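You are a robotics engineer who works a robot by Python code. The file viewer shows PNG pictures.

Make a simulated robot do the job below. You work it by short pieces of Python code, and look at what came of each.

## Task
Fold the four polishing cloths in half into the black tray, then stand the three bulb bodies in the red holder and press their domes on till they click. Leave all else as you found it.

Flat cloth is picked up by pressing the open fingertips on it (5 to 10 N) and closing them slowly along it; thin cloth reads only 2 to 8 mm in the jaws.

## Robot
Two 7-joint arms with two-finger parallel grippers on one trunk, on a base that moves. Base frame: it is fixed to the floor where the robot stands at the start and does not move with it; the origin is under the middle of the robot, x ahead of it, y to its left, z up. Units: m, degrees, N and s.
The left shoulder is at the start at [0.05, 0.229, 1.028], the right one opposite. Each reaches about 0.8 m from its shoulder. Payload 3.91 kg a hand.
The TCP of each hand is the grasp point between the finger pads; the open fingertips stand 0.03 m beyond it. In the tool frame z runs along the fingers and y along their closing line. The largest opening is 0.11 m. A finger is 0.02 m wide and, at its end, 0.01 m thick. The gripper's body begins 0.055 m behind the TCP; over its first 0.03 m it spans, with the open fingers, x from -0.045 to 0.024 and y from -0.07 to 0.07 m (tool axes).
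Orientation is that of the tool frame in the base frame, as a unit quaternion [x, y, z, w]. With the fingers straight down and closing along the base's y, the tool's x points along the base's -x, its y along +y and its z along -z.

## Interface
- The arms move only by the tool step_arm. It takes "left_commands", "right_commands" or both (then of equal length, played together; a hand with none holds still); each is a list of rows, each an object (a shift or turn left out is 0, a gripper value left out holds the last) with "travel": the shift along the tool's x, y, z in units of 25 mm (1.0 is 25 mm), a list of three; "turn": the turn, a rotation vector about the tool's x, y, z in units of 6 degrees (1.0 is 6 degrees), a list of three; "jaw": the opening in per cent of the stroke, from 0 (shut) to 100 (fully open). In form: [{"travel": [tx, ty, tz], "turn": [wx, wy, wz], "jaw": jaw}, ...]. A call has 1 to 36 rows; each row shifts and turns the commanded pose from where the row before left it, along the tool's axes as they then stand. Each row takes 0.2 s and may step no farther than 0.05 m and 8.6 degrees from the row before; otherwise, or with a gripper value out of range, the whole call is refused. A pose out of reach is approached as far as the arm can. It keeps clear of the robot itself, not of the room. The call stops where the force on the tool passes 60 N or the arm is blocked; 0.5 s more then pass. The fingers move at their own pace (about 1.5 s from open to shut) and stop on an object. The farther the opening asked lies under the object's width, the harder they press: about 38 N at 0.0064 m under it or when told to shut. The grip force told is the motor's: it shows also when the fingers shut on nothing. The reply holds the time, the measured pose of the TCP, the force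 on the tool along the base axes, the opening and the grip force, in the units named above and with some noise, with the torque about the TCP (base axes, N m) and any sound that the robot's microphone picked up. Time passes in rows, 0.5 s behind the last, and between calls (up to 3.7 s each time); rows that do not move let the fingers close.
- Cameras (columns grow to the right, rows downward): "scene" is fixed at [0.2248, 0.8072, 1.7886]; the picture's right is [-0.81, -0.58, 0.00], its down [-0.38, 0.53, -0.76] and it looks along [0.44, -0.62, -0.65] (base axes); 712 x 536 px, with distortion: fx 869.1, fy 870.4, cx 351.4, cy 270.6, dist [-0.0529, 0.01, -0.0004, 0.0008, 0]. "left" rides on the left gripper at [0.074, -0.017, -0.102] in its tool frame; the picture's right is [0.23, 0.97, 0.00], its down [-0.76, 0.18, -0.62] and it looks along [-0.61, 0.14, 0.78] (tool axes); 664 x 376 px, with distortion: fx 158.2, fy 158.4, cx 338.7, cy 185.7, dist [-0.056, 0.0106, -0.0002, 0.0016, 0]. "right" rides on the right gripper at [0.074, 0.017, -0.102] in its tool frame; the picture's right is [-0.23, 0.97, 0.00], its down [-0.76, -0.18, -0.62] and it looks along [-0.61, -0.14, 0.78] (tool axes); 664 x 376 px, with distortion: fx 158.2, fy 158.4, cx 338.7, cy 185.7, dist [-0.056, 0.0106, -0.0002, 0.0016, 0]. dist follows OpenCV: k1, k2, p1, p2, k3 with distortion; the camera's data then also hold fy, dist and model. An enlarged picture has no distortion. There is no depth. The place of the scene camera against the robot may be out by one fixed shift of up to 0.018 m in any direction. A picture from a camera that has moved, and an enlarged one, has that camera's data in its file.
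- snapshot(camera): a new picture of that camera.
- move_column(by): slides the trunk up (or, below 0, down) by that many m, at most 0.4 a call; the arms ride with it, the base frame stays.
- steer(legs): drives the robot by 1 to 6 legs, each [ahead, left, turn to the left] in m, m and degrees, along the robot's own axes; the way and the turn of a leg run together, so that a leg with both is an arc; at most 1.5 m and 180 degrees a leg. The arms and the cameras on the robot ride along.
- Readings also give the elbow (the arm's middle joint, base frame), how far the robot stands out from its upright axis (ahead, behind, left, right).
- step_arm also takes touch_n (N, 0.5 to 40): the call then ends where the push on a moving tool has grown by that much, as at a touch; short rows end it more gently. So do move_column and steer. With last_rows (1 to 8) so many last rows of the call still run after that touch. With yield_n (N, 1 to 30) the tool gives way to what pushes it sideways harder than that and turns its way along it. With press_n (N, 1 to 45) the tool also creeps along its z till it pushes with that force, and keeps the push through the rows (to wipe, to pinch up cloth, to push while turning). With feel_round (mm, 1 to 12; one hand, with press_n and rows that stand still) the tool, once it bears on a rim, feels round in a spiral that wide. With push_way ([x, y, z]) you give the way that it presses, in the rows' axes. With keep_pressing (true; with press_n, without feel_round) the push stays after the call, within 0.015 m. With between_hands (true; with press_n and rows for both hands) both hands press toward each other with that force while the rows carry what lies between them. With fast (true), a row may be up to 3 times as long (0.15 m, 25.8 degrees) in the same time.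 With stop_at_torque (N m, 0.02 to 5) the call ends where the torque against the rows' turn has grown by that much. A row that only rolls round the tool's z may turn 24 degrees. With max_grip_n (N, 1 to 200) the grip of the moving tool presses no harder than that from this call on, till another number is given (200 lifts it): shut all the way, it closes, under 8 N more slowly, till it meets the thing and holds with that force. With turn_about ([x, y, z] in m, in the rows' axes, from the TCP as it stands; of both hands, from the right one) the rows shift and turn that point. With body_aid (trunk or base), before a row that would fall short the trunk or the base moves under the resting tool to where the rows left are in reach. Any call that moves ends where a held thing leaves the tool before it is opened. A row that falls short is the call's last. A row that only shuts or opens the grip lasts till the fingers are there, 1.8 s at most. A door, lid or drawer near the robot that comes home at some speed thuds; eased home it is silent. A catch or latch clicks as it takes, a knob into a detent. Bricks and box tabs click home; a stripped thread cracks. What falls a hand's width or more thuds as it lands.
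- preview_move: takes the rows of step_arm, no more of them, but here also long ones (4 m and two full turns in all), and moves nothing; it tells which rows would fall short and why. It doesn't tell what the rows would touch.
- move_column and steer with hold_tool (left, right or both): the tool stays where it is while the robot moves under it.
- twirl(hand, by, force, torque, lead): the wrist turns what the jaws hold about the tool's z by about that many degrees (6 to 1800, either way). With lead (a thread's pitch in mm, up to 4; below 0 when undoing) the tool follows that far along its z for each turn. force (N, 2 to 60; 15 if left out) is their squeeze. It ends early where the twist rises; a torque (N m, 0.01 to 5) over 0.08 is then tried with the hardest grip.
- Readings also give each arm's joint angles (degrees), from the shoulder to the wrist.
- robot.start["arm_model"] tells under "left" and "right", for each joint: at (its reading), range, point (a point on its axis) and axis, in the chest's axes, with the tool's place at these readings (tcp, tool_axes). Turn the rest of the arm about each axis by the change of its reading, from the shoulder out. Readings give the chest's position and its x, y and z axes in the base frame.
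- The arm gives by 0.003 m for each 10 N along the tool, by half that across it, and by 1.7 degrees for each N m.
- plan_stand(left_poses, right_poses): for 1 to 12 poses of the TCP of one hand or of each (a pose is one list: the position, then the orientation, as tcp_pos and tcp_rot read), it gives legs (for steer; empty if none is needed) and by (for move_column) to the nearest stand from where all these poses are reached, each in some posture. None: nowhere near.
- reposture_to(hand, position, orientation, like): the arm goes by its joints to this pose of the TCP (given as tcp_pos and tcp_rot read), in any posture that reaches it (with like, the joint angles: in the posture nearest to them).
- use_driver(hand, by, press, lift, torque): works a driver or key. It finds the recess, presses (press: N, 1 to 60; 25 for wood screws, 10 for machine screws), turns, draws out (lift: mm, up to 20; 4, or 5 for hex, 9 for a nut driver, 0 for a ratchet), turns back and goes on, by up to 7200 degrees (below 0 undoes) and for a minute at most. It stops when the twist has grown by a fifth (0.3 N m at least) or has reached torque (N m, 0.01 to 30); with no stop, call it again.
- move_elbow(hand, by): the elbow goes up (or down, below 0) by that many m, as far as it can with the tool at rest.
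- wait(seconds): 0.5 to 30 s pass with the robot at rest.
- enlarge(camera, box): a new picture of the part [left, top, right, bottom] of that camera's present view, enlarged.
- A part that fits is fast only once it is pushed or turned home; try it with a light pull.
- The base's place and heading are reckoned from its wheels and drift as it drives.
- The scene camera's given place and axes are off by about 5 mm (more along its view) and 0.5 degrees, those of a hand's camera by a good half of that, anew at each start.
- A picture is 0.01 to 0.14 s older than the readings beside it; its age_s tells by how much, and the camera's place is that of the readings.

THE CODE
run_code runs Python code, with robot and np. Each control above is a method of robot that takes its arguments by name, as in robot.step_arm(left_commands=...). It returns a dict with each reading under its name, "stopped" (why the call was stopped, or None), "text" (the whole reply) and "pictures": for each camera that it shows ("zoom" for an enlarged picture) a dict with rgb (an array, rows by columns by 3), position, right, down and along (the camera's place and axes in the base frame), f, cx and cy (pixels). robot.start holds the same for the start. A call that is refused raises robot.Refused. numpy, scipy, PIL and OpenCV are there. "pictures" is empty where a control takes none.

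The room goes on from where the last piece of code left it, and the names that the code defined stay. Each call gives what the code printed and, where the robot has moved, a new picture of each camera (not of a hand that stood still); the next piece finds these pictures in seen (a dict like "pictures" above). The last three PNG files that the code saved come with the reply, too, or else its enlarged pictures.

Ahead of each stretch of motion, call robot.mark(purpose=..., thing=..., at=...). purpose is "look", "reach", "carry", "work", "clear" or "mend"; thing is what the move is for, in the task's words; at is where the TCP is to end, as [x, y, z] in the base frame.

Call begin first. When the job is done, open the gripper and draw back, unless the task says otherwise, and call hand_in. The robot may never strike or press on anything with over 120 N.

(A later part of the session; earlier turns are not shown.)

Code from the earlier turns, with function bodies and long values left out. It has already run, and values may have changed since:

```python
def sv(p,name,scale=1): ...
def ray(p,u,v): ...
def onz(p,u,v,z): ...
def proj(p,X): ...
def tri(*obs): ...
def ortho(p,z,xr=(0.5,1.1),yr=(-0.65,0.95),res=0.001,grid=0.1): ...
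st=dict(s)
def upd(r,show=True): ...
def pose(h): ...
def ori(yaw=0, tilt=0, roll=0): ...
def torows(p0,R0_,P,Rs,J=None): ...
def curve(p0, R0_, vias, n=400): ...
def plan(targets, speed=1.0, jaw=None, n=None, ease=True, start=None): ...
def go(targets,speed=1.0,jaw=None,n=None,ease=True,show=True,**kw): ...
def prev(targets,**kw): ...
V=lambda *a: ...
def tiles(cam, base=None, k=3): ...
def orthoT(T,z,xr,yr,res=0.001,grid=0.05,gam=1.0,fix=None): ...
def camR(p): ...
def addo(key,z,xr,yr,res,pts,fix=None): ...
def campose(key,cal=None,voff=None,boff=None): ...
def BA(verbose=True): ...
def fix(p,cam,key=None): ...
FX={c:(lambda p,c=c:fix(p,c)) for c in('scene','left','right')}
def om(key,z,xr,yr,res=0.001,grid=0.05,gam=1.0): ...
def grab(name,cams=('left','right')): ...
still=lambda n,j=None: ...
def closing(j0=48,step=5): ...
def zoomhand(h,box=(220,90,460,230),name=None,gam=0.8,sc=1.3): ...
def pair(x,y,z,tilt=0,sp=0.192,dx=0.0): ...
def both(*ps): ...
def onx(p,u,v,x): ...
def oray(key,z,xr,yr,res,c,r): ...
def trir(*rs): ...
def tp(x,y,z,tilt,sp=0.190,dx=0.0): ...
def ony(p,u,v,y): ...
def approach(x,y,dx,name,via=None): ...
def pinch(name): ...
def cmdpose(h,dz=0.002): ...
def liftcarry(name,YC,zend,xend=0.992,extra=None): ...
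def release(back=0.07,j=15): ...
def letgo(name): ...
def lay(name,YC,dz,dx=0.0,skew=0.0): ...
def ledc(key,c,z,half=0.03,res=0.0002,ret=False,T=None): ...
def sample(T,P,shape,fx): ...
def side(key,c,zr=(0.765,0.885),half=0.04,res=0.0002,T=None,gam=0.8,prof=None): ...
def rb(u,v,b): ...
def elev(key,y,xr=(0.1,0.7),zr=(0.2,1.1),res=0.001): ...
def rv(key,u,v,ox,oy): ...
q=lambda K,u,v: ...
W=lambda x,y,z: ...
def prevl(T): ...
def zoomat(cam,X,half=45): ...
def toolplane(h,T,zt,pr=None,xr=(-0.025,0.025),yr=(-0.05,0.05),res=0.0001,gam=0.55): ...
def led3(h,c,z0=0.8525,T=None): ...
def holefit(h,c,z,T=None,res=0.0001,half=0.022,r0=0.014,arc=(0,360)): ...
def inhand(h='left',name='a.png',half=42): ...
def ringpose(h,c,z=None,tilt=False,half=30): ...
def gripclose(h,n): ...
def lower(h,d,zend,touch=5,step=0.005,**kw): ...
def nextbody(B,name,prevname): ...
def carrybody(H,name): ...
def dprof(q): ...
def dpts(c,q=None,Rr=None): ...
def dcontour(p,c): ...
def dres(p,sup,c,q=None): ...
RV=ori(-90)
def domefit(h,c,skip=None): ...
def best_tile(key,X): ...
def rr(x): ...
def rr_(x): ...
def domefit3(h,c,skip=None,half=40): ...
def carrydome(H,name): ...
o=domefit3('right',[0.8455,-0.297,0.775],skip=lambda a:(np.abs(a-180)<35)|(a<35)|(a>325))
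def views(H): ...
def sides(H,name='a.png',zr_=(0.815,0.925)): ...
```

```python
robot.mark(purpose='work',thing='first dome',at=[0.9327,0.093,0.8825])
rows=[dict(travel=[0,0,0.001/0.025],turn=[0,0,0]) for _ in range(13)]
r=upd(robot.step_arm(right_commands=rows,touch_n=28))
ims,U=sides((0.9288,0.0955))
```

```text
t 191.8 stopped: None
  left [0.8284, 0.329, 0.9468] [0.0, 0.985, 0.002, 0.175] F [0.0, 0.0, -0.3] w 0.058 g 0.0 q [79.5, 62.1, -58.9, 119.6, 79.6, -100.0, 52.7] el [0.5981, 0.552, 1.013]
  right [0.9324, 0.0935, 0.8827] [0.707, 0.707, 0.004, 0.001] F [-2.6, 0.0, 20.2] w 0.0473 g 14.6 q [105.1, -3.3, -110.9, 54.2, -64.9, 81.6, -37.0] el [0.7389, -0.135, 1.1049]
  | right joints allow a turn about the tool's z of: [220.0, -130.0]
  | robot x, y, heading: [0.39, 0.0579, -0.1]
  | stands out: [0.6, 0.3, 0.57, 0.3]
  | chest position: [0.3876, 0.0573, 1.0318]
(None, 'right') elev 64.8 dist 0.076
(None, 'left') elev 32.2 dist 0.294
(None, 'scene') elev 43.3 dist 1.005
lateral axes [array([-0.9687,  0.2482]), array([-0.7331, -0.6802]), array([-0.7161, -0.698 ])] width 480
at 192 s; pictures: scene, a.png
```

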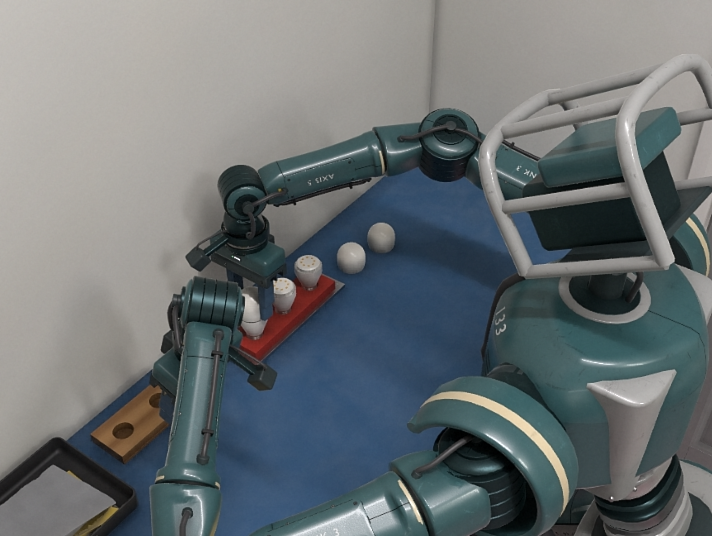

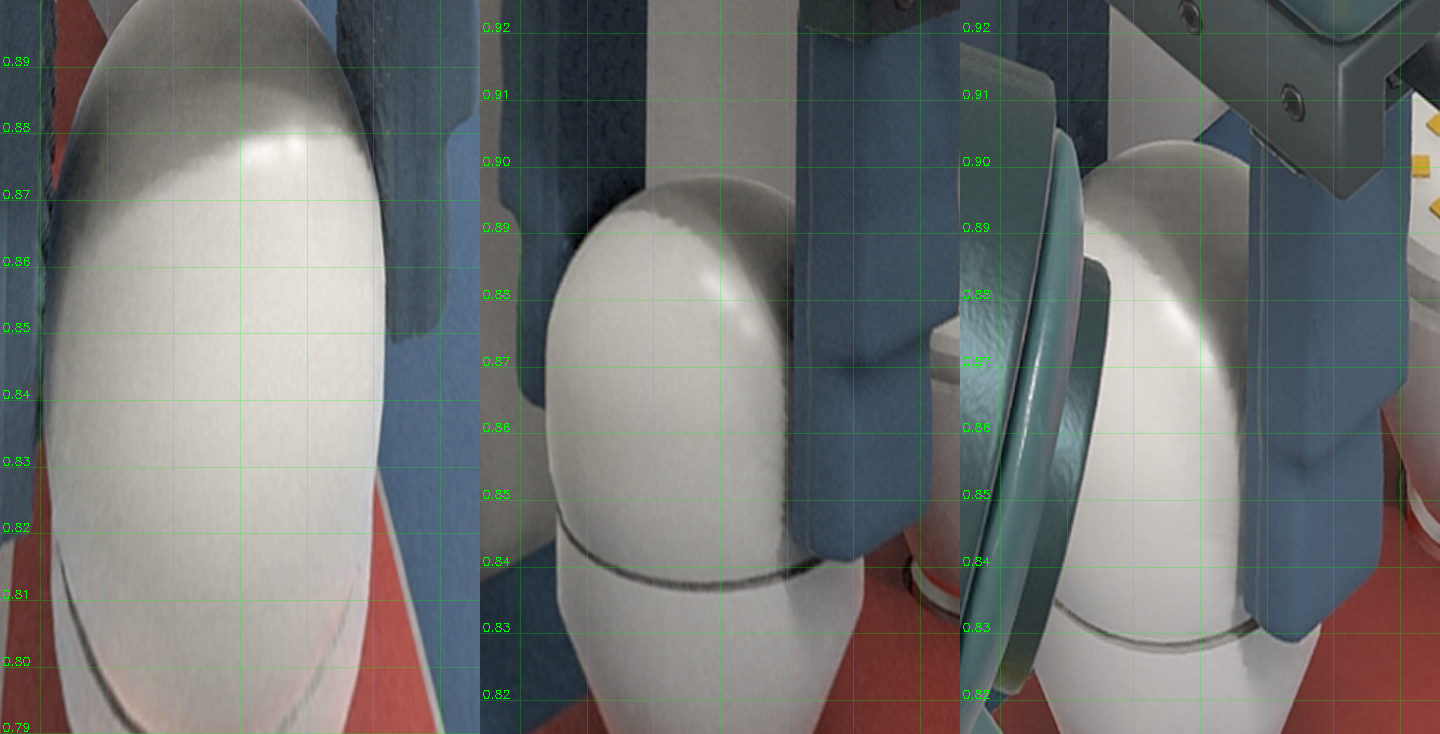

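```python
rows=[dict(travel=[0,0,0.001/0.025],turn=[0,0,0]) for _ in range(11)]
r=upd(robot.step_arm(right_commands=rows,touch_n=21))
ims,U=sides((0.9288,0.0955))
```

```text
t 194.2 stopped: None
  left [0.8282, 0.329, 0.9472] [0.0, 0.985, 0.002, 0.175] F [-0.1, 0.4, -0.4] w 0.058 g 0.1 q [79.5, 62.1, -58.9, 119.6, 79.6, -100.0, 52.7] el [0.5981, 0.552, 1.013]
  right [0.9325, 0.0934, 0.8747] [0.708, 0.707, 0.005, -0.001] F [-2.0, 0.3, 25.5] w 0.0473 g 15.2 q [104.2, -3.2, -111.1, 54.4, -65.3, 80.8, -36.8] el [0.7401, -0.135, 1.101]
  | right joints allow a turn about the tool's z of: [220.0, -130.0]
  | robot x, y, heading: [0.39, 0.058, -0.1]
  | stands out: [0.6, 0.3, 0.57, 0.3]
  | chest position: [0.3873, 0.0573, 1.0319]
(None, 'right') elev 63.8 dist 0.076
(None, 'left') elev 32.2 dist 0.294
(None, 'scene') elev 43.3 dist 1.005
lateral axes [array([-0.9674,  0.2534]), array([-0.7325, -0.6807]), array([-0.7161, -0.698 ])] width 480
at 194 s; pictures: scene, right, a.png
```

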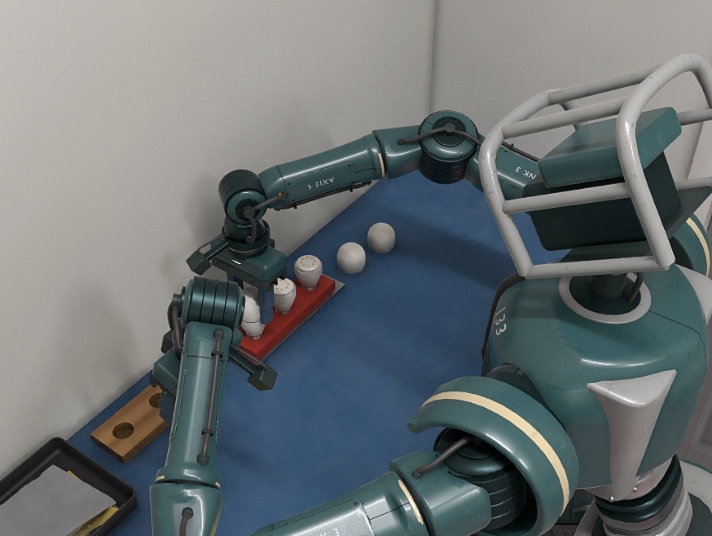

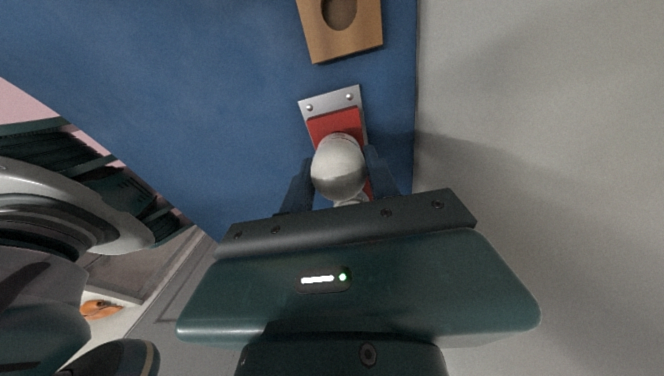

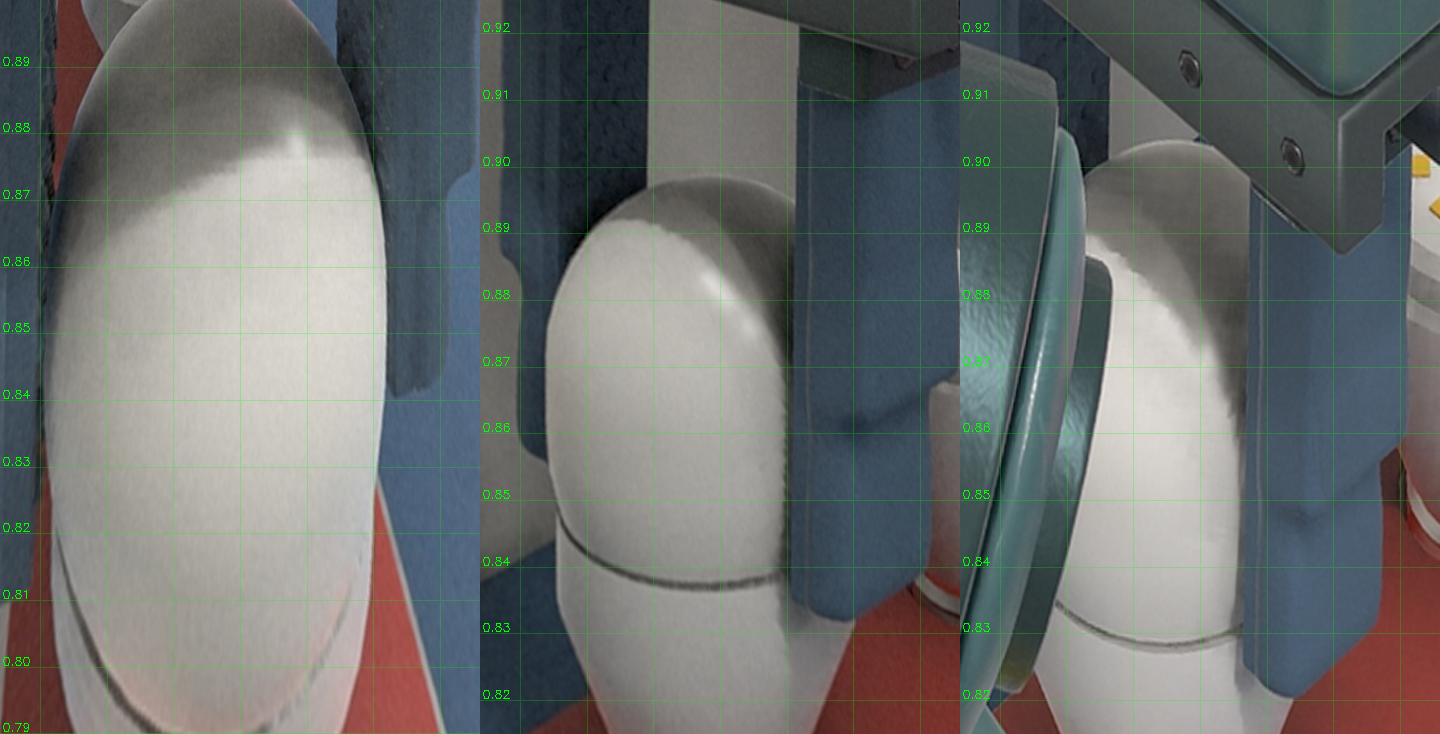

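```python
robot.mark(purpose='clear',thing='first dome',at=[0.93,0.07,0.91])
up=lambda d:dict(travel=[0,0,-d/0.025],turn=[0,0,0])
r=upd(robot.step_arm(right_commands=[up(0.0065),up(0.0065)]+still(1,62)))
def todome(D,name):
    p=pose('right')[0];robot.mark(purpose='reach',thing=name,at=D.tolist())
    r=go({'right':[(p+V(0,-0.002,0.025),RV),(V(p[0]-0.002,p[1]-0.05,0.922),RV),(V(D[0],D[1]+0.04,0.90),RV),(D+V(0,0,0.055),RV)]},speed=0.8)
    o=domefit('right',[D[0],D[1],0.776]);sv(o[1],'a.png');return o[0]
d=todome(V(0.920,-0.156,0.812),'second dome')
```

```text
t 195.1 stopped: None
  left [0.8295, 0.3289, 0.9468] [0.001, 0.985, 0.002, 0.174] F [-0.1, 0.0, 0.2] w 0.058 g 0.0 q [79.7, 62.0, -58.8, 119.5, 79.7, -100.1, 52.7] el [0.599, 0.5519, 1.013]
  right [0.9322, 0.0931, 0.8731] [0.708, 0.707, -0.002, -0.003] F [-0.4, 0.2, 0.7] w 0.0682 g 0.1 q [104.2, -3.4, -111.1, 54.2, -65.2, 81.5, -36.9] el [0.74, -0.135, 1.1]
  | right joints allow a turn about the tool's z of: [220.0, -130.0]
  | robot x, y, heading: [0.39, 0.0579, -0.1]
  | stands out: [0.6, 0.3, 0.57, 0.3]
  | chest position: [0.3891, 0.0572, 1.0314]
t 198.0 stopped: None
  left [0.8295, 0.3289, 0.9463] [0.001, 0.985, 0.002, 0.174] F [-0.1, -0.4, 0.0] w 0.058 g 0.1 q [79.6, 62.0, -58.8, 119.6, 79.7, -100.1, 52.7] el [0.598, 0.552, 1.012]
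  right [0.9195, -0.1561, 0.8664] [0.707, 0.707, -0.001, -0.001] F [-0.2, 0.6, 0.2] w 0.0682 g 0.1 q [110.3, 35.9, -117.0, 83.6, -71.6, 77.9, -48.1] el [0.688, -0.3391, 1.113]
  | right joints allow a turn about the tool's z of: [230.0, -120.0]
  | robot x, y, heading: [0.39, 0.0579, -0.1]
  | stands out: [0.59, 0.3, 0.57, 0.47]
  | chest position: [0.3891, 0.0573, 1.0311]
right dome [ 0.9208 -0.1565] 0.5
at 198 s; pictures: scene, right, a.png
```

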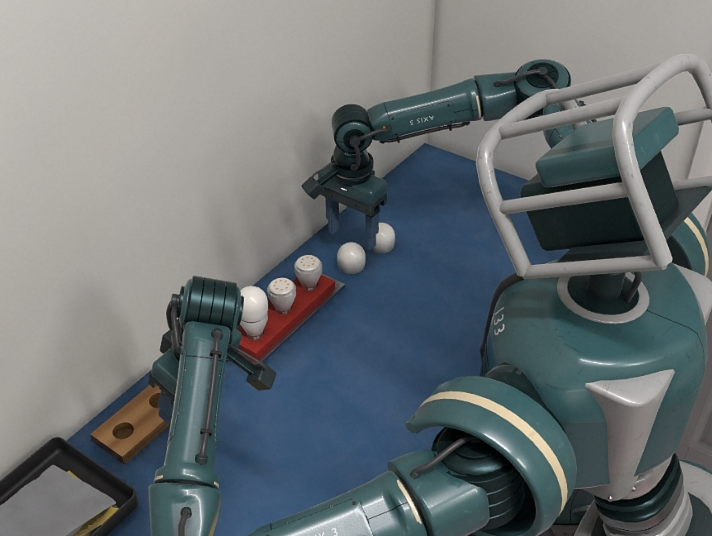

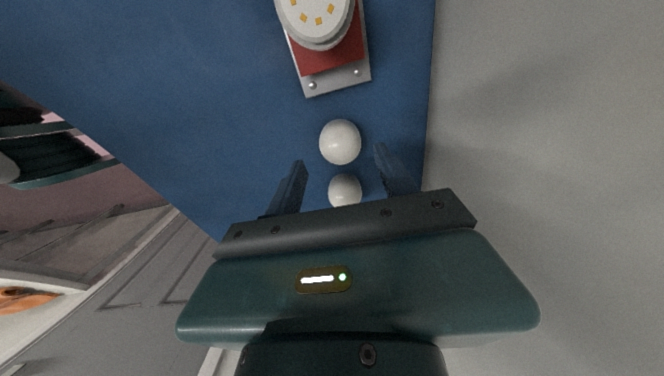

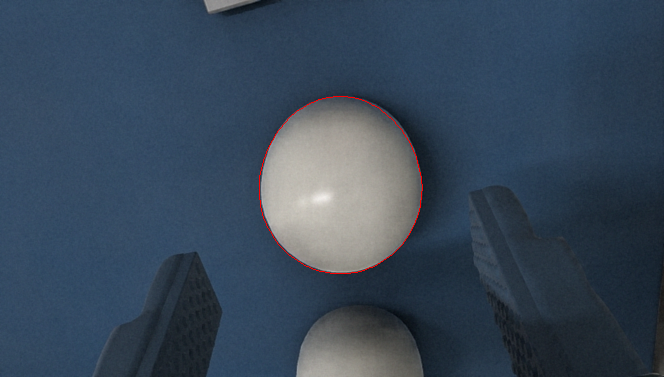

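```python
def takedome(d,H,name):
    D=V(d[0],d[1]-0.0002,0.812);robot.mark(purpose='reach',thing=name,at=D.tolist())
    go({'right':[(D+V(0,0,0.035),RV),(D,RV)]},speed=0.45,show=False)
    o=domefit3('right',[D[0],D[1],0.776]);rel=o[0]-pose('right')[0]
    if np.abs(rel[:2]).max()>0.003: sv(o[1],'a.png');return None
    gripclose('right',15);assert 0.044<st['right_width']<0.054
    carrydome(H,name);return True
if takedome(d,(0.9318,0.0213),'second dome'): ims,U=sides((0.9288,0.0237))
```

```text
right dome3 [ 0.9196 -0.1568  0.7743] 0.73 rel TCP [-0.0018  0.0001 -0.0381]
t 201.4 stopped: None
  left [0.8299, 0.3291, 0.9459] [0.001, 0.985, 0.002, 0.174] F [0.2, -0.2, 0.0] w 0.058 g 0.1 q [79.6, 62.0, -58.8, 119.6, 79.7, -100.1, 52.7] el [0.598, 0.552, 1.012]
  right [0.9213, -0.157, 0.8124] [0.706, 0.708, 0.004, 0.0] F [-0.6, 0.0, 0.2] w 0.0475 g 12.0 q [104.7, 35.7, -118.2, 83.4, -75.3, 72.0, -47.6] el [0.695, -0.338, 1.088]
  | right joints allow a turn about the tool's z of: [220.0, -120.0]
  | robot x, y, heading: [0.39, 0.0579, -0.1]
  | stands out: [0.59, 0.3, 0.57, 0.47]
  | chest position: [0.3891, 0.0572, 1.0311]
t 204.3 stopped: None
  left [0.8299, 0.329, 0.946] [0.001, 0.985, 0.002, 0.174] F [0.3, 0.1, -0.4] w 0.058 g 0.2 q [79.6, 62.0, -58.8, 119.6, 79.7, -100.1, 52.7] el [0.5978, 0.5521, 1.0128]
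  right [0.9333, 0.0226, 0.9025] [0.708, 0.707, 0.004, 0.002] F [-0.3, 0.0, 0.1] w 0.0475 g 12.9 q [109.2, 9.1, -111.3, 66.4, -65.5, 81.6, -37.9] el [0.7341, -0.202, 1.126]
  | right joints allow a turn about the tool's z of: [220.0, -130.0]
  | robot x, y, heading: [0.39, 0.0579, -0.1]
  | stands out: [0.6, 0.3, 0.57, 0.33]
  | chest position: [0.3891, 0.0573, 1.0312]
(None, 'right') elev 66.9 dist 0.077
(None, 'left') elev 27.9 dist 0.35
(None, 'scene') elev 41.9 dist 1.058
lateral axes [array([-0.9682,  0.25  ]), array([-0.8229, -0.5681]), array([-0.7484, -0.6633])] width 480
at 204 s; pictures: scene, right, a.png
```

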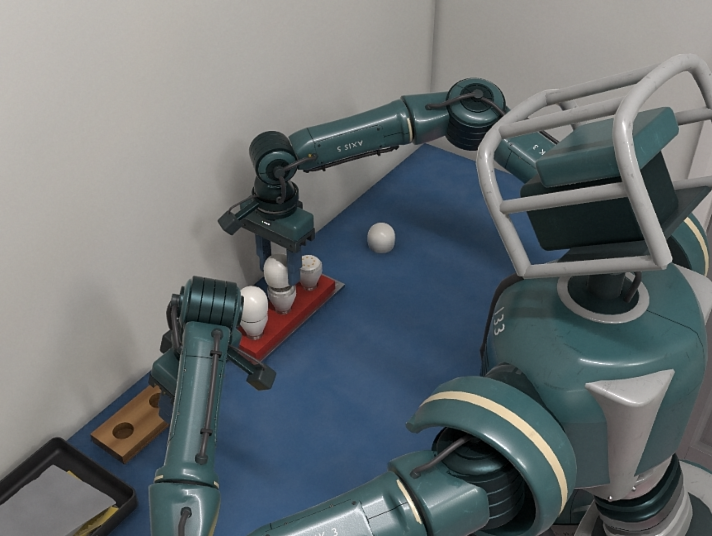

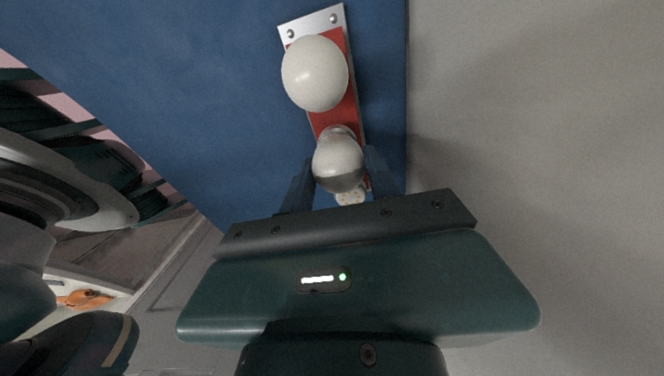

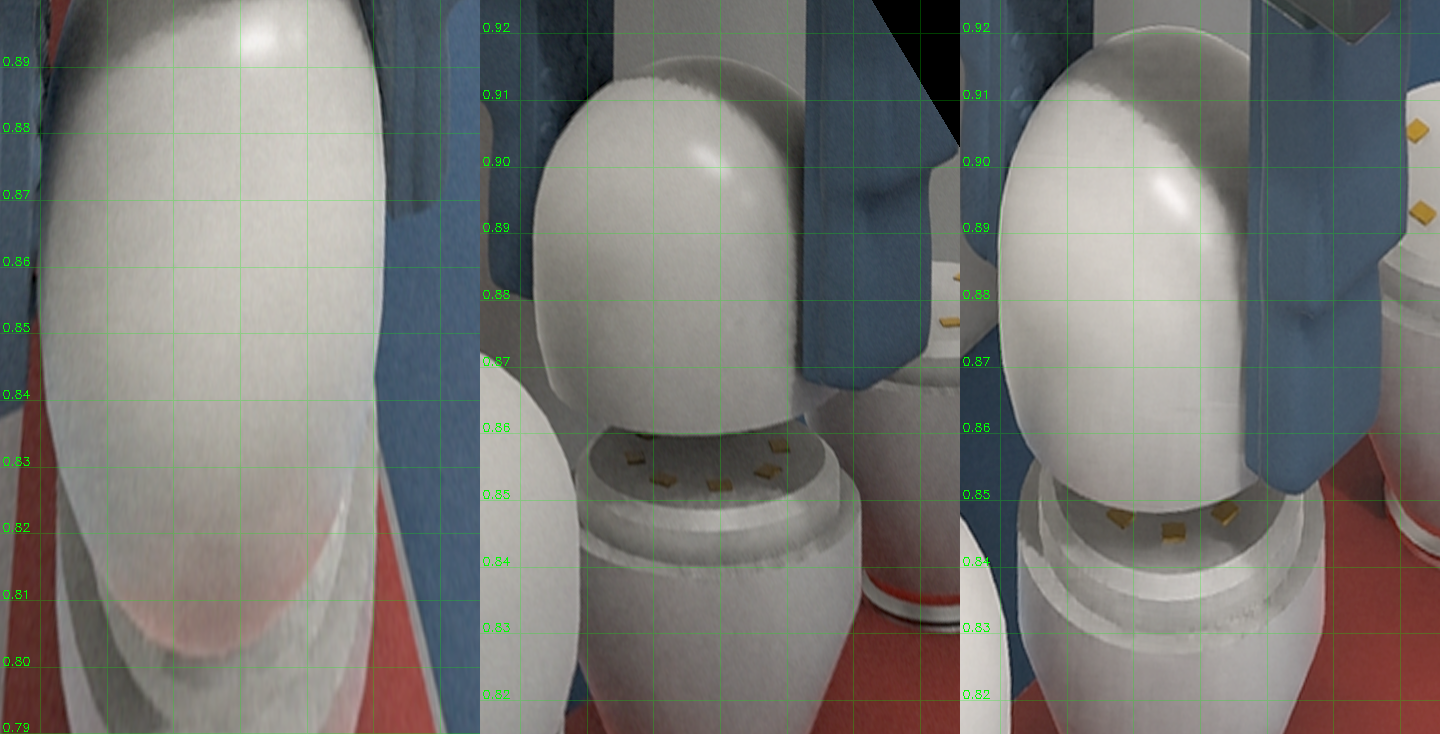

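```python
robot.mark(purpose='carry',thing='second dome',at=[0.9325,0.022,0.884])
r=lower('right',(-0.0008,-0.0004),0.879,touch=4,step=0.003)
ims,U=sides((0.9288,0.0237))
```

```text
t 206.5 stopped: stopped in row 8 (right hand): the force on the tool changed by as much as was asked; the commanded pose now lies on the row's line, as far along as the tool got
  left [0.8298, 0.3291, 0.9458] [0.001, 0.985, 0.002, 0.174] F [0.3, 0.0, -0.3] w 0.058 g 0.1 q [79.6, 62.0, -58.8, 119.6, 79.7, -100.1, 52.7] el [0.598, 0.5521, 1.0122]
  right [0.9326, 0.0216, 0.8843] [0.708, 0.707, 0.004, 0.002] F [-0.3, 0.0, 1.2] w 0.0475 g 12.2 q [107.6, 9.4, -111.9, 67.4, -66.7, 79.7, -37.3] el [0.7362, -0.204, 1.1179]
  | right joints allow a turn about the tool's z of: [220.0, -130.0]
  | robot x, y, heading: [0.39, 0.0579, -0.1]
  | stands out: [0.6, 0.3, 0.57, 0.33]
  | chest position: [0.3891, 0.0572, 1.0312]
  | stopped in row 8 (right hand): the force on the tool changed by as much as was asked; the commanded pose now lies on the row's line, as far along as the tool got
(None, 'right') elev 64.9 dist 0.076
(None, 'left') elev 27.9 dist 0.35
(None, 'scene') elev 41.9 dist 1.058
lateral axes [array([-0.97  ,  0.2433]), array([-0.8229, -0.5682]), array([-0.7484, -0.6633])] width 480
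at 206 s; pictures: scene, right, a.png
```

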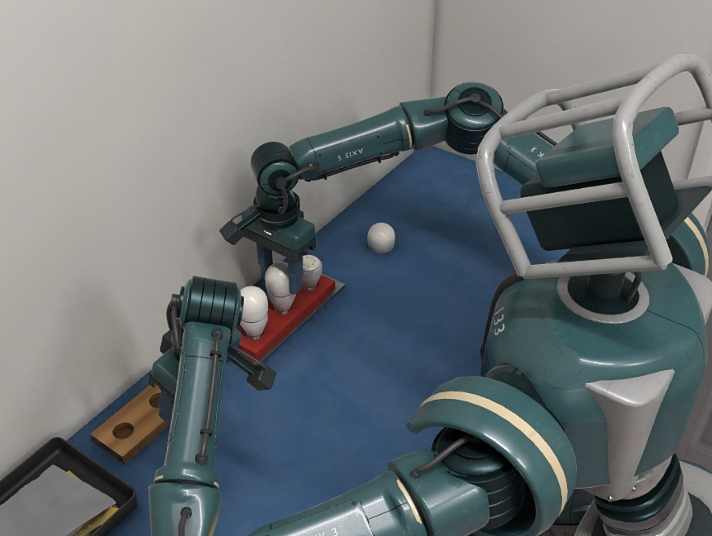

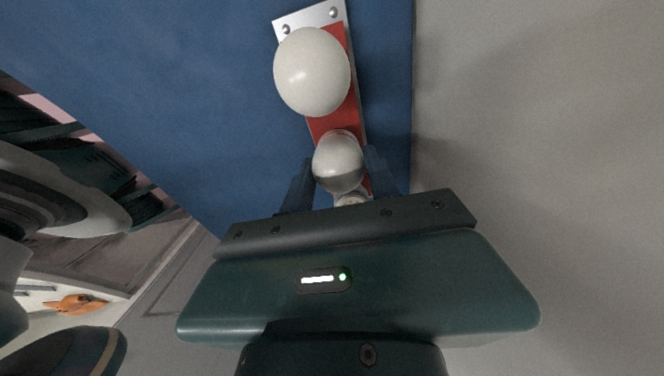

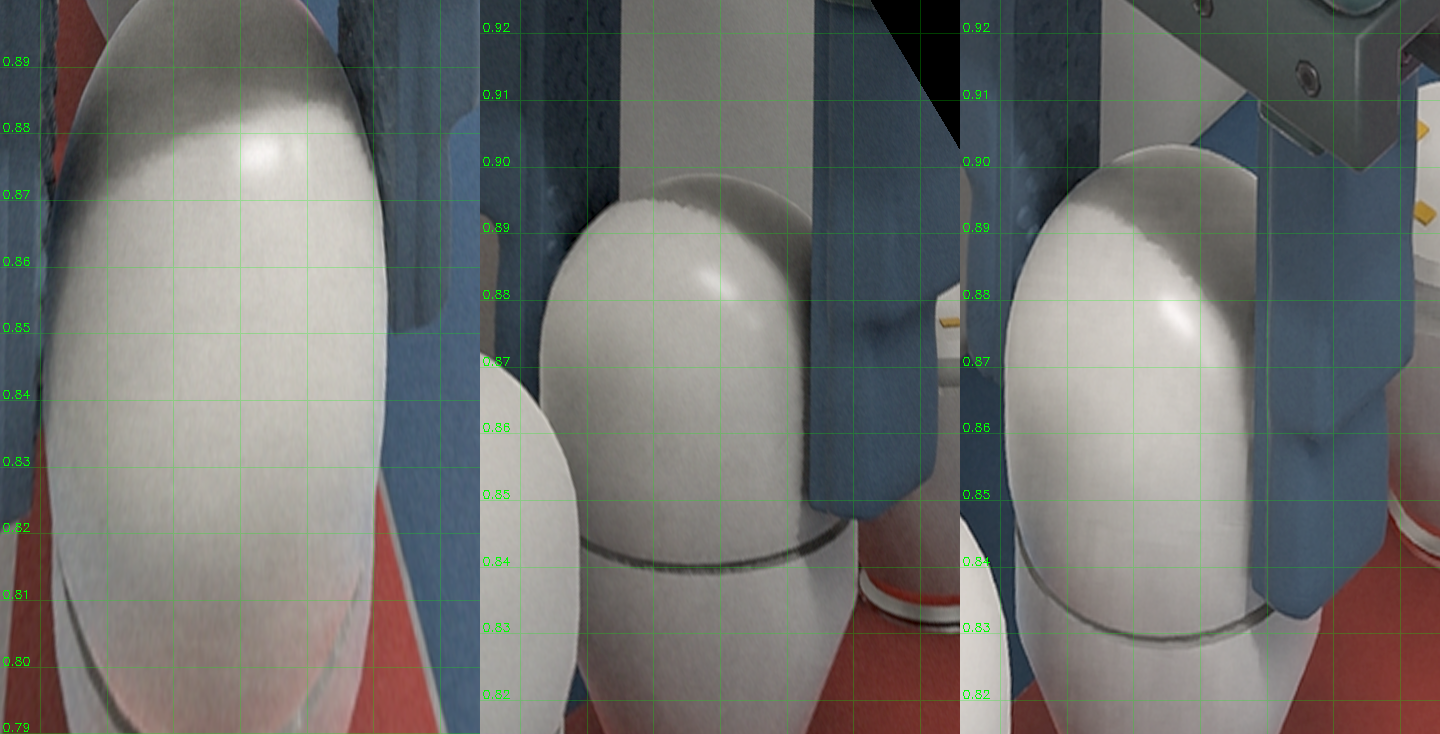

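```python
robot.mark(purpose='clear',thing='second dome',at=[0.93,-0.03,0.92])
upd(robot.step_arm(right_commands=still(1,62)),False)
d=todome(V(0.908,-0.2345,0.812),'third dome')
if np.abs(d-V(0.908,-0.2345)).max()<0.005 and takedome(d-V(0.0007,0),(0.9322,-0.0505),'third dome'): ims,U=sides((0.9299,-0.0471),'b.png')
```

```text
t 209.9 stopped: None
  left [0.8299, 0.3291, 0.946] [0.001, 0.985, 0.002, 0.174] F [0.3, 0.1, 0.0] w 0.058 g 0.1 q [79.7, 62.0, -58.8, 119.5, 79.8, -100.2, 52.7] el [0.5992, 0.5521, 1.012]
  right [0.9071, -0.2343, 0.8673] [0.707, 0.707, -0.002, -0.001] F [-0.5, 0.1, 0.4] w 0.0686 g 0.0 q [112.2, 46.5, -118.6, 85.9, -73.8, 79.7, -55.8] el [0.653, -0.3839, 1.1071]
  | right joints allow a turn about the tool's z of: [230.0, -110.0]
  | robot x, y, heading: [0.39, 0.0579, -0.1]
  | stands out: [0.58, 0.3, 0.57, 0.51]
  | chest position: [0.3891, 0.0575, 1.0305]
right dome [ 0.9093 -0.2344] 0.33
right dome3 [ 0.9079 -0.2347  0.7743] 0.88 rel TCP [-0.0008  0.0006 -0.0378]
t 213.4 stopped: None
  left [0.8299, 0.329, 0.9459] [0.001, 0.985, 0.002, 0.174] F [0.0, 0.0, -0.4] w 0.058 g 0.1 q [79.7, 62.0, -58.8, 119.5, 79.8, -100.2, 52.7] el [0.5992, 0.5521, 1.012]
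  right [0.909, -0.2352, 0.8121] [0.707, 0.708, 0.003, 0.0] F [-0.5, 0.0, 0.2] w 0.0473 g 14.4 q [106.0, 46.4, -119.5, 85.7, -77.2, 73.2, -55.4] el [0.6603, -0.3842, 1.083]
  | right joints allow a turn about the tool's z of: [230.0, -110.0]
  | robot x, y, heading: [0.39, 0.0579, -0.1]
  | stands out: [0.58, 0.3, 0.57, 0.51]
  | chest position: [0.3891, 0.0574, 1.0305]
t 216.2 stopped: None
  left [0.8299, 0.329, 0.946] [0.001, 0.985, 0.002, 0.174] F [-0.3, -0.1, -0.1] w 0.058 g 0.1 q [79.7, 62.0, -58.8, 119.5, 79.7, -100.2, 52.7] el [0.5992, 0.5521, 1.012]
  right [0.933, -0.0496, 0.9022] [0.708, 0.706, 0.002, 0.002] F [-0.5, 0.3, 0.3] w 0.0473 g 14.0 q [110.5, 20.1, -112.4, 74.0, -67.4, 81.4, -41.3] el [0.7209, -0.2599, 1.1279]
  | right joints allow a turn about the tool's z of: [220.0, -130.0]
  | robot x, y, heading: [0.39, 0.0579, -0.1]
  | stands out: [0.6, 0.3, 0.57, 0.39]
  | chest position: [0.3891, 0.0574, 1.0309]
(None, 'right') elev 67.2 dist 0.076
(None, 'left') elev 24.3 dist 0.41
(None, 'scene') elev 40.5 dist 1.112
lateral axes [array([-0.97 ,  0.243]), array([-0.8735, -0.4868]), array([-0.7752, -0.6317])] width 480
at 216 s; pictures: scene, right, a.png, b.png
```

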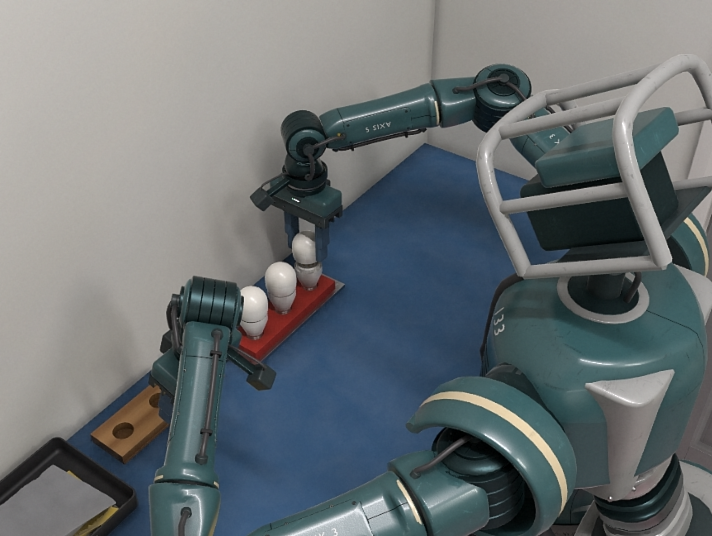

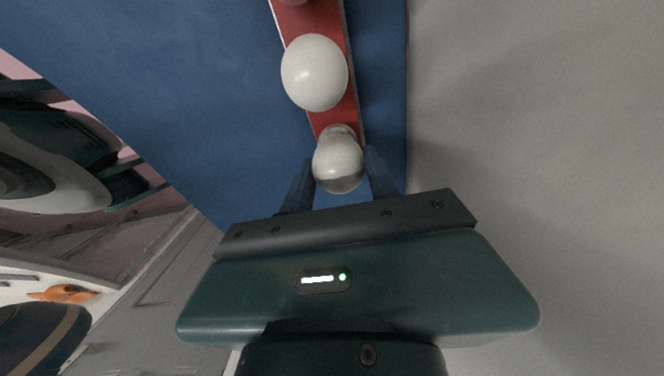

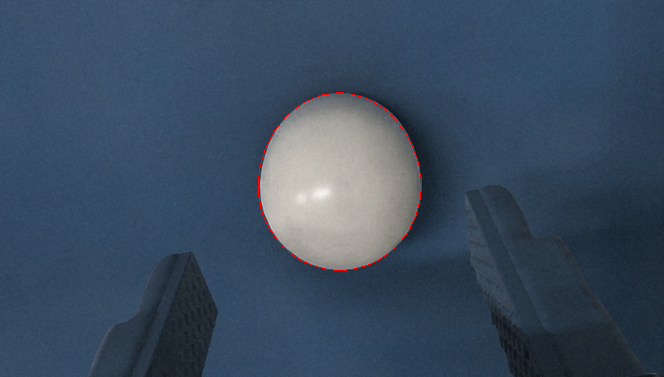

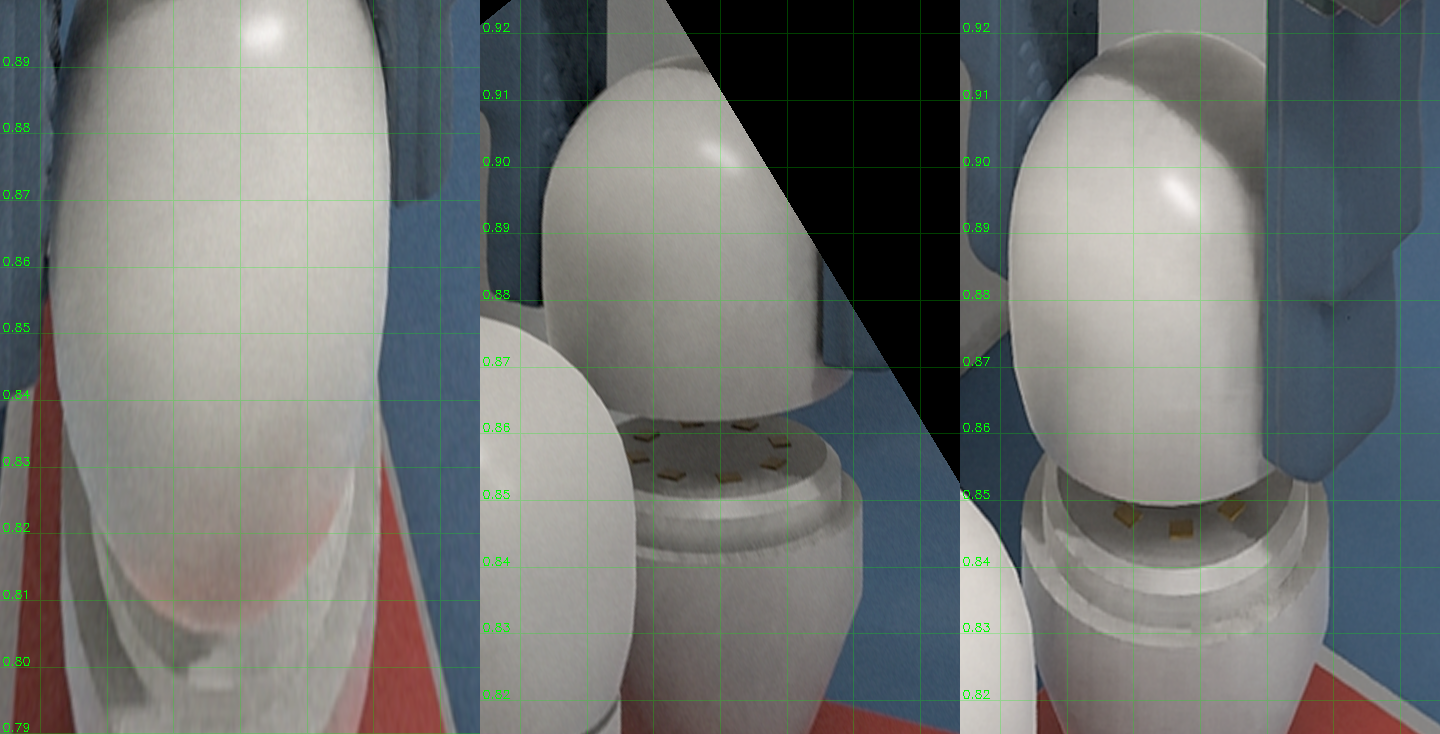

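```python
robot.mark(purpose='carry',thing='third dome',at=[0.933,-0.0495,0.884])
r=lower('right',(0.0,0.0002),0.879,touch=4,step=0.003)
ims,U=sides((0.9299,-0.0471))
```

```text
t 218.2 stopped: stopped in row 7 (right hand): the force on the tool changed by as much as was asked; the commanded pose now lies on the row's line, as far along as the tool got
  left [0.83, 0.3291, 0.9458] [0.001, 0.985, 0.002, 0.174] F [0.2, 0.0, -0.1] w 0.058 g 0.1 q [79.7, 62.0, -58.8, 119.5, 79.7, -100.2, 52.7] el [0.5992, 0.5521, 1.012]
  right [0.9327, -0.0493, 0.8872] [0.708, 0.706, 0.002, 0.002] F [-0.5, 0.1, -0.1] w 0.0473 g 14.5 q [109.2, 20.2, -112.8, 74.6, -68.4, 80.0, -40.9] el [0.723, -0.261, 1.121]
  | right joints allow a turn about the tool's z of: [220.0, -130.0]
  | robot x, y, heading: [0.39, 0.0579, -0.1]
  | stands out: [0.6, 0.3, 0.57, 0.39]
  | chest position: [0.3892, 0.0574, 1.0309]
  | stopped in row 7 (right hand): the force on the tool changed by as much as was asked; the commanded pose now lies on the row's line, as far along as the tool got
(None, 'right') elev 65.3 dist 0.076
(None, 'left') elev 24.2 dist 0.41
(None, 'scene') elev 40.5 dist 1.112
lateral axes [array([-0.9708,  0.2399]), array([-0.8737, -0.4865]), array([-0.7752, -0.6317])] width 480
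at 218 s; pictures: scene, right, a.png
```

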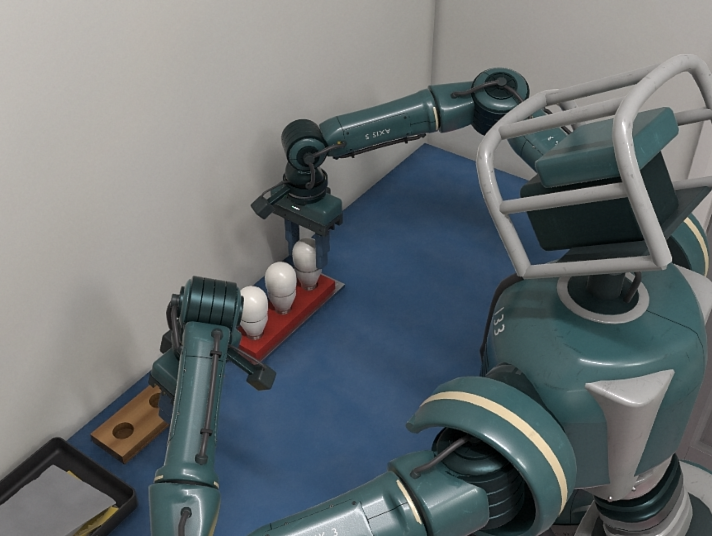

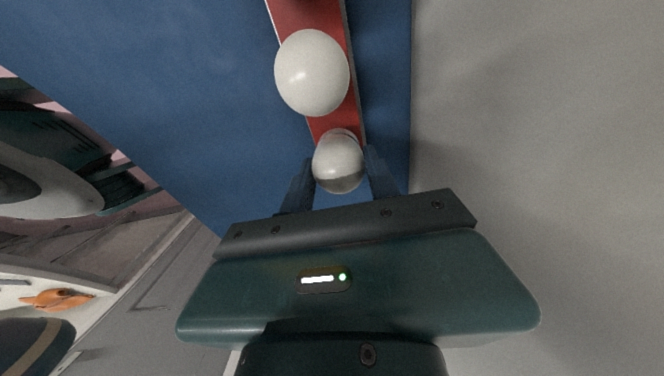

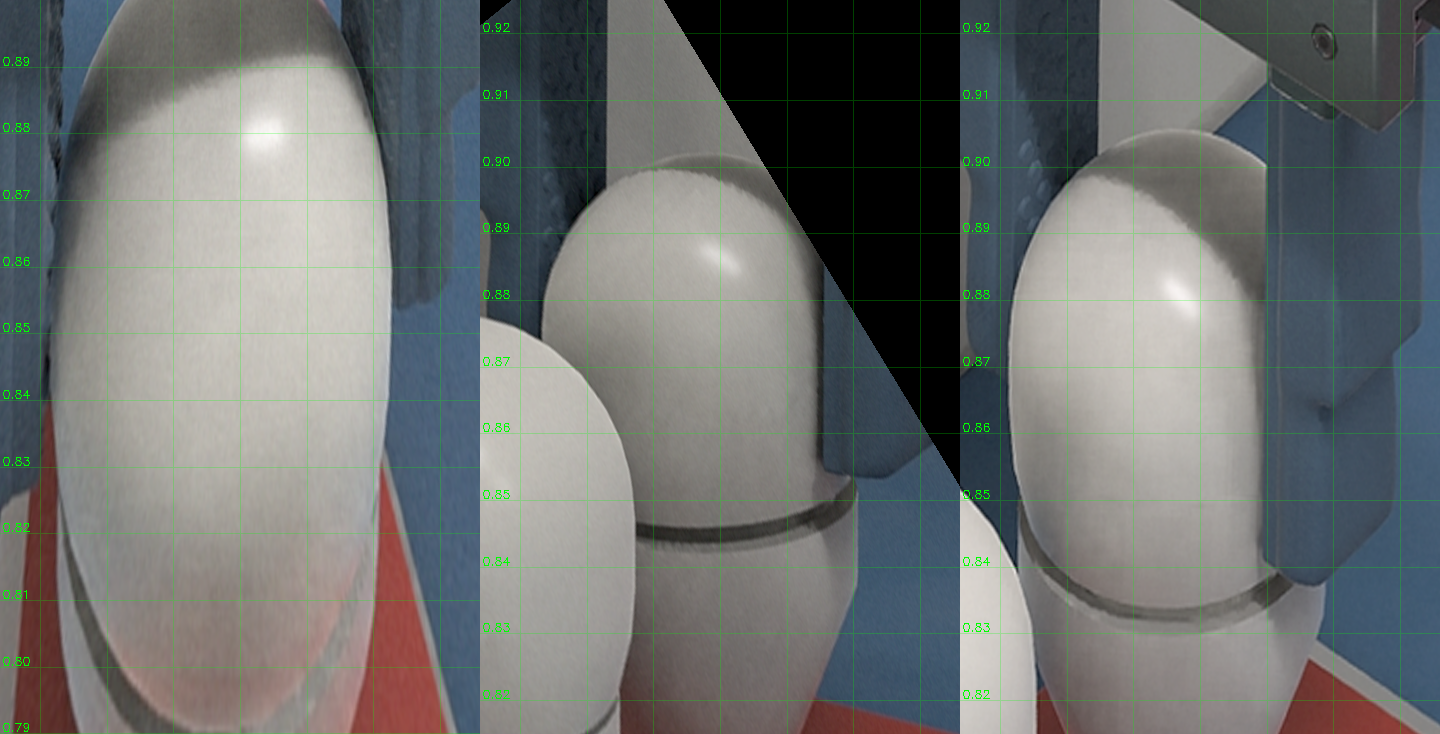

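```python
r=lower('right',(0.0,0.0),0.880,touch=6,step=0.0015)
ims,U=sides((0.9299,-0.0471))
```

```text
t 220.0 stopped: stopped in row 5 (right hand): the force on the tool changed by as much as was asked; the commanded pose now lies on the row's line, as far along as the tool got
  left [0.8299, 0.3291, 0.9459] [0.001, 0.985, 0.002, 0.174] F [0.0, 0.0, 0.0] w 0.058 g 0.1 q [79.7, 62.0, -58.8, 119.5, 79.8, -100.2, 52.7] el [0.5981, 0.5519, 1.012]
  right [0.9329, -0.0496, 0.8835] [0.708, 0.706, 0.002, 0.002] F [-0.2, 0.2, 1.0] w 0.0473 g 13.8 q [108.8, 20.3, -112.9, 74.7, -68.7, 79.6, -40.9] el [0.723, -0.2609, 1.1189]
  | right joints allow a turn about the tool's z of: [220.0, -130.0]
  | robot x, y, heading: [0.39, 0.0579, -0.1]
  | stands out: [0.6, 0.3, 0.57, 0.39]
  | chest position: [0.3891, 0.0574, 1.0308]
  | stopped in row 5 (right hand): the force on the tool changed by as much as was asked; the commanded pose now lies on the row's line, as far along as the tool got
(None, 'right') elev 64.9 dist 0.076
(None, 'left') elev 24.2 dist 0.41
(None, 'scene') elev 40.5 dist 1.112
lateral axes [array([-0.9709,  0.2395]), array([-0.8736, -0.4867]), array([-0.7752, -0.6317])] width 480
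at 220 s; pictures: scene, right, a.png
```

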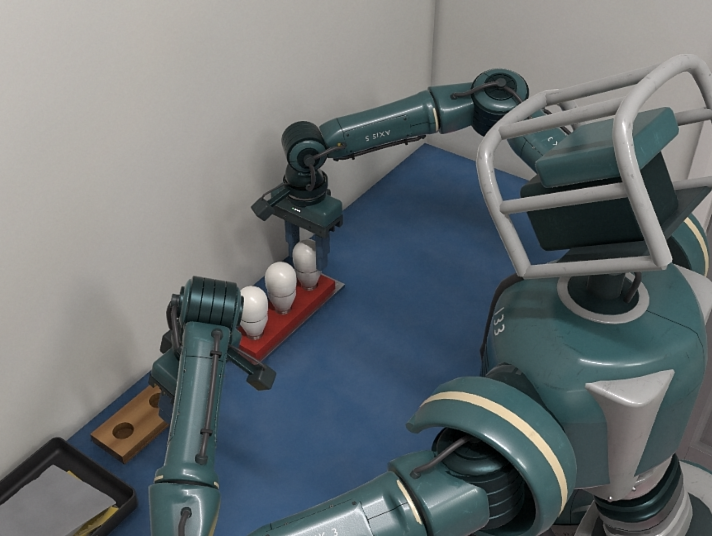

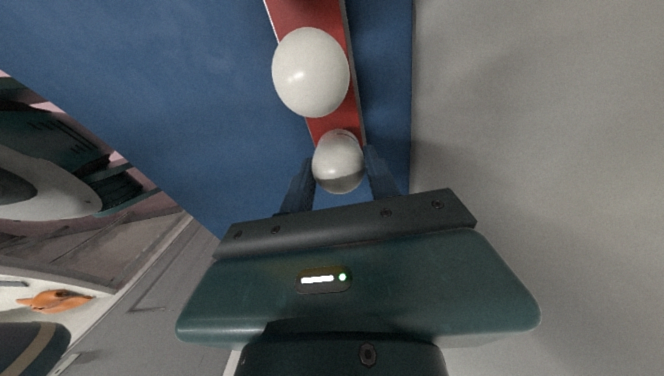

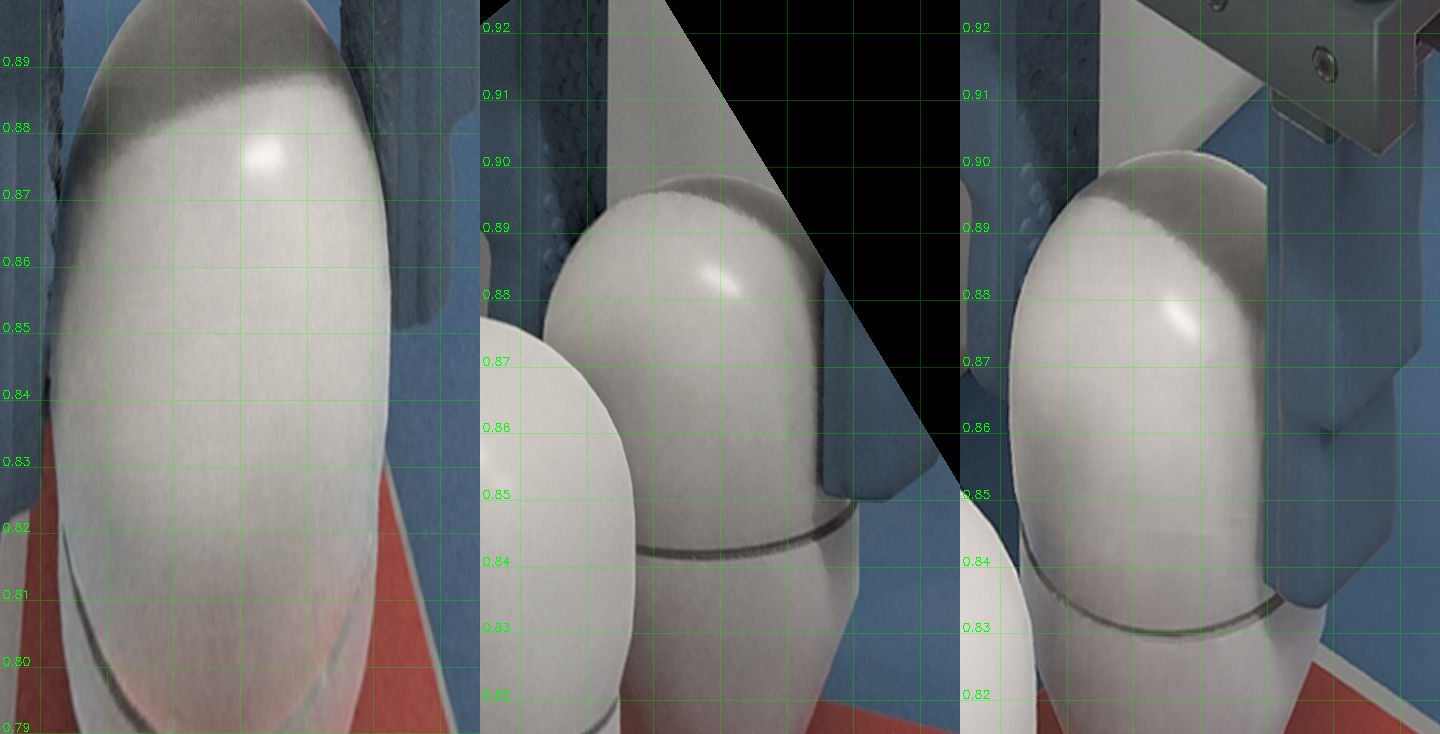

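```python
p=pose('right')[0];P3=p.copy()
robot.mark(purpose='reach',thing='third dome',at=[p[0],p[1],0.926])
rows=still(1,56)+[up(0.010),up(0.018),up(0.016),up(0.005)]+still(1,0)
r=upd(robot.step_arm(right_commands=rows,max_grip_n=38))
robot.mark(purpose='work',thing='third dome',at=[p[0],p[1],0.923])
if st['right_width']<0.002:
    r=lower('right',(p[0]-pose('right')[0][0],p[1]-pose('right')[0][1]),0.916,touch=3,step=0.003)
    r=upd(robot.step_arm(right_commands=still(8),press_n=36));print(r['text'][-300:])
    ims,U=sides((0.9299,-0.0471))
```

```text
t 222.4 stopped: None
  left [0.8299, 0.329, 0.9459] [0.001, 0.985, 0.002, 0.174] F [0.1, 0.4, -0.1] w 0.058 g 0.1 q [79.7, 62.0, -58.8, 119.6, 79.7, -100.1, 52.7] el [0.599, 0.5521, 1.012]
  right [0.9331, -0.0497, 0.9325] [0.708, 0.706, 0.002, 0.002] F [-0.4, 0.0, 0.2] w 0.0 g 29.4 q [112.5, 20.0, -110.3, 72.4, -66.4, 85.2, -42.1] el [0.7169, -0.2601, 1.1391]
  | right joints allow a turn about the tool's z of: [230.0, -130.0]
  | robot x, y, heading: [0.39, 0.0579, -0.1]
  | stands out: [0.6, 0.3, 0.57, 0.39]
  | chest position: [0.3891, 0.0574, 1.0309]
t 224.0 stopped: stopped in row 5 (right hand): the force on the tool changed by as much as was asked; the commanded pose now lies on the row's line, as far along as the tool got
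  left [0.8298, 0.3291, 0.9458] [0.001, 0.985, 0.002, 0.174] F [-0.2, 0.6, 0.2] w 0.058 g 0.0 q [79.6, 62.0, -58.8, 119.6, 79.7, -100.2, 52.7] el [0.598, 0.552, 1.0119]
  right [0.9333, -0.0494, 0.9232] [0.708, 0.706, 0.002, 0.002] F [-0.4, -0.2, 1.1] w 0.0 g 29.3 q [111.7, 20.0, -110.5, 72.9, -67.0, 84.3, -41.8] el [0.7189, -0.2599, 1.1341]
  | right joints allow a turn about the tool's z of: [230.0, -130.0]
  | robot x, y, heading: [0.39, 0.0579, -0.1]
  | stands out: [0.6, 0.3, 0.57, 0.39]
  | chest position: [0.3891, 0.0574, 1.0308]
  | stopped in row 5 (right hand): the force on the tool changed by as much as was asked; the commanded pose now lies on the row's line, as far along as the tool got
t 225.8 stopped: None
  left [0.8277, 0.3296, 0.9469] [0.0, 0.985, 0.002, 0.175] F [-0.1, 0.5, -0.1] w 0.058 g 0.0 q [79.6, 62.0, -58.8, 119.6, 79.7, -100.1, 52.7] el [0.598, 0.552, 1.0119]
  right [0.933, -0.0489, 0.9218] [0.708, 0.706, 0.009, 0.004] F [-2.4, -2.3, 35.6] w 0.0 g 29.2 q [111.2, 20.3, -110.3, 73.2, -67.7, 83.4, -41.6] el [0.719, -0.2618, 1.132]
  | right joints allow a turn about the tool's z of: [220.0, -130.0]
  | robot x, y, heading: [0.39, 0.0579, -0.1]
  | stands out: [0.6, 0.3, 0.57, 0.39]
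  | chest position: [0.3868, 0.0577, 1.0311]
  | heard: snap
 about the tool's z of: [220.0, -130.0]
trunk travel left (down, up): [-0.251, 0.252]
robot x, y, heading: [0.39, 0.0579, -0.1]
stands out: [0.6, 0.3, 0.57, 0.39]
chest position: [0.3868, 0.0577, 1.0311]
chest axes: [[1.0, 0.0009, 0.0034], [-0.0009, 1.0, -0.0004], [-0.0034, 0.0004, 1.0]]
heard: snap
(None, 'right') elev 69.4 dist 0.076
(None, 'left') elev 24.3 dist 0.412
(None, 'scene') elev 40.5 dist 1.112
lateral axes [array([-0.974 ,  0.2264]), array([-0.8711, -0.4911]), array([-0.7752, -0.6317])] width 480
at 226 s; pictures: scene, right, a.png
```

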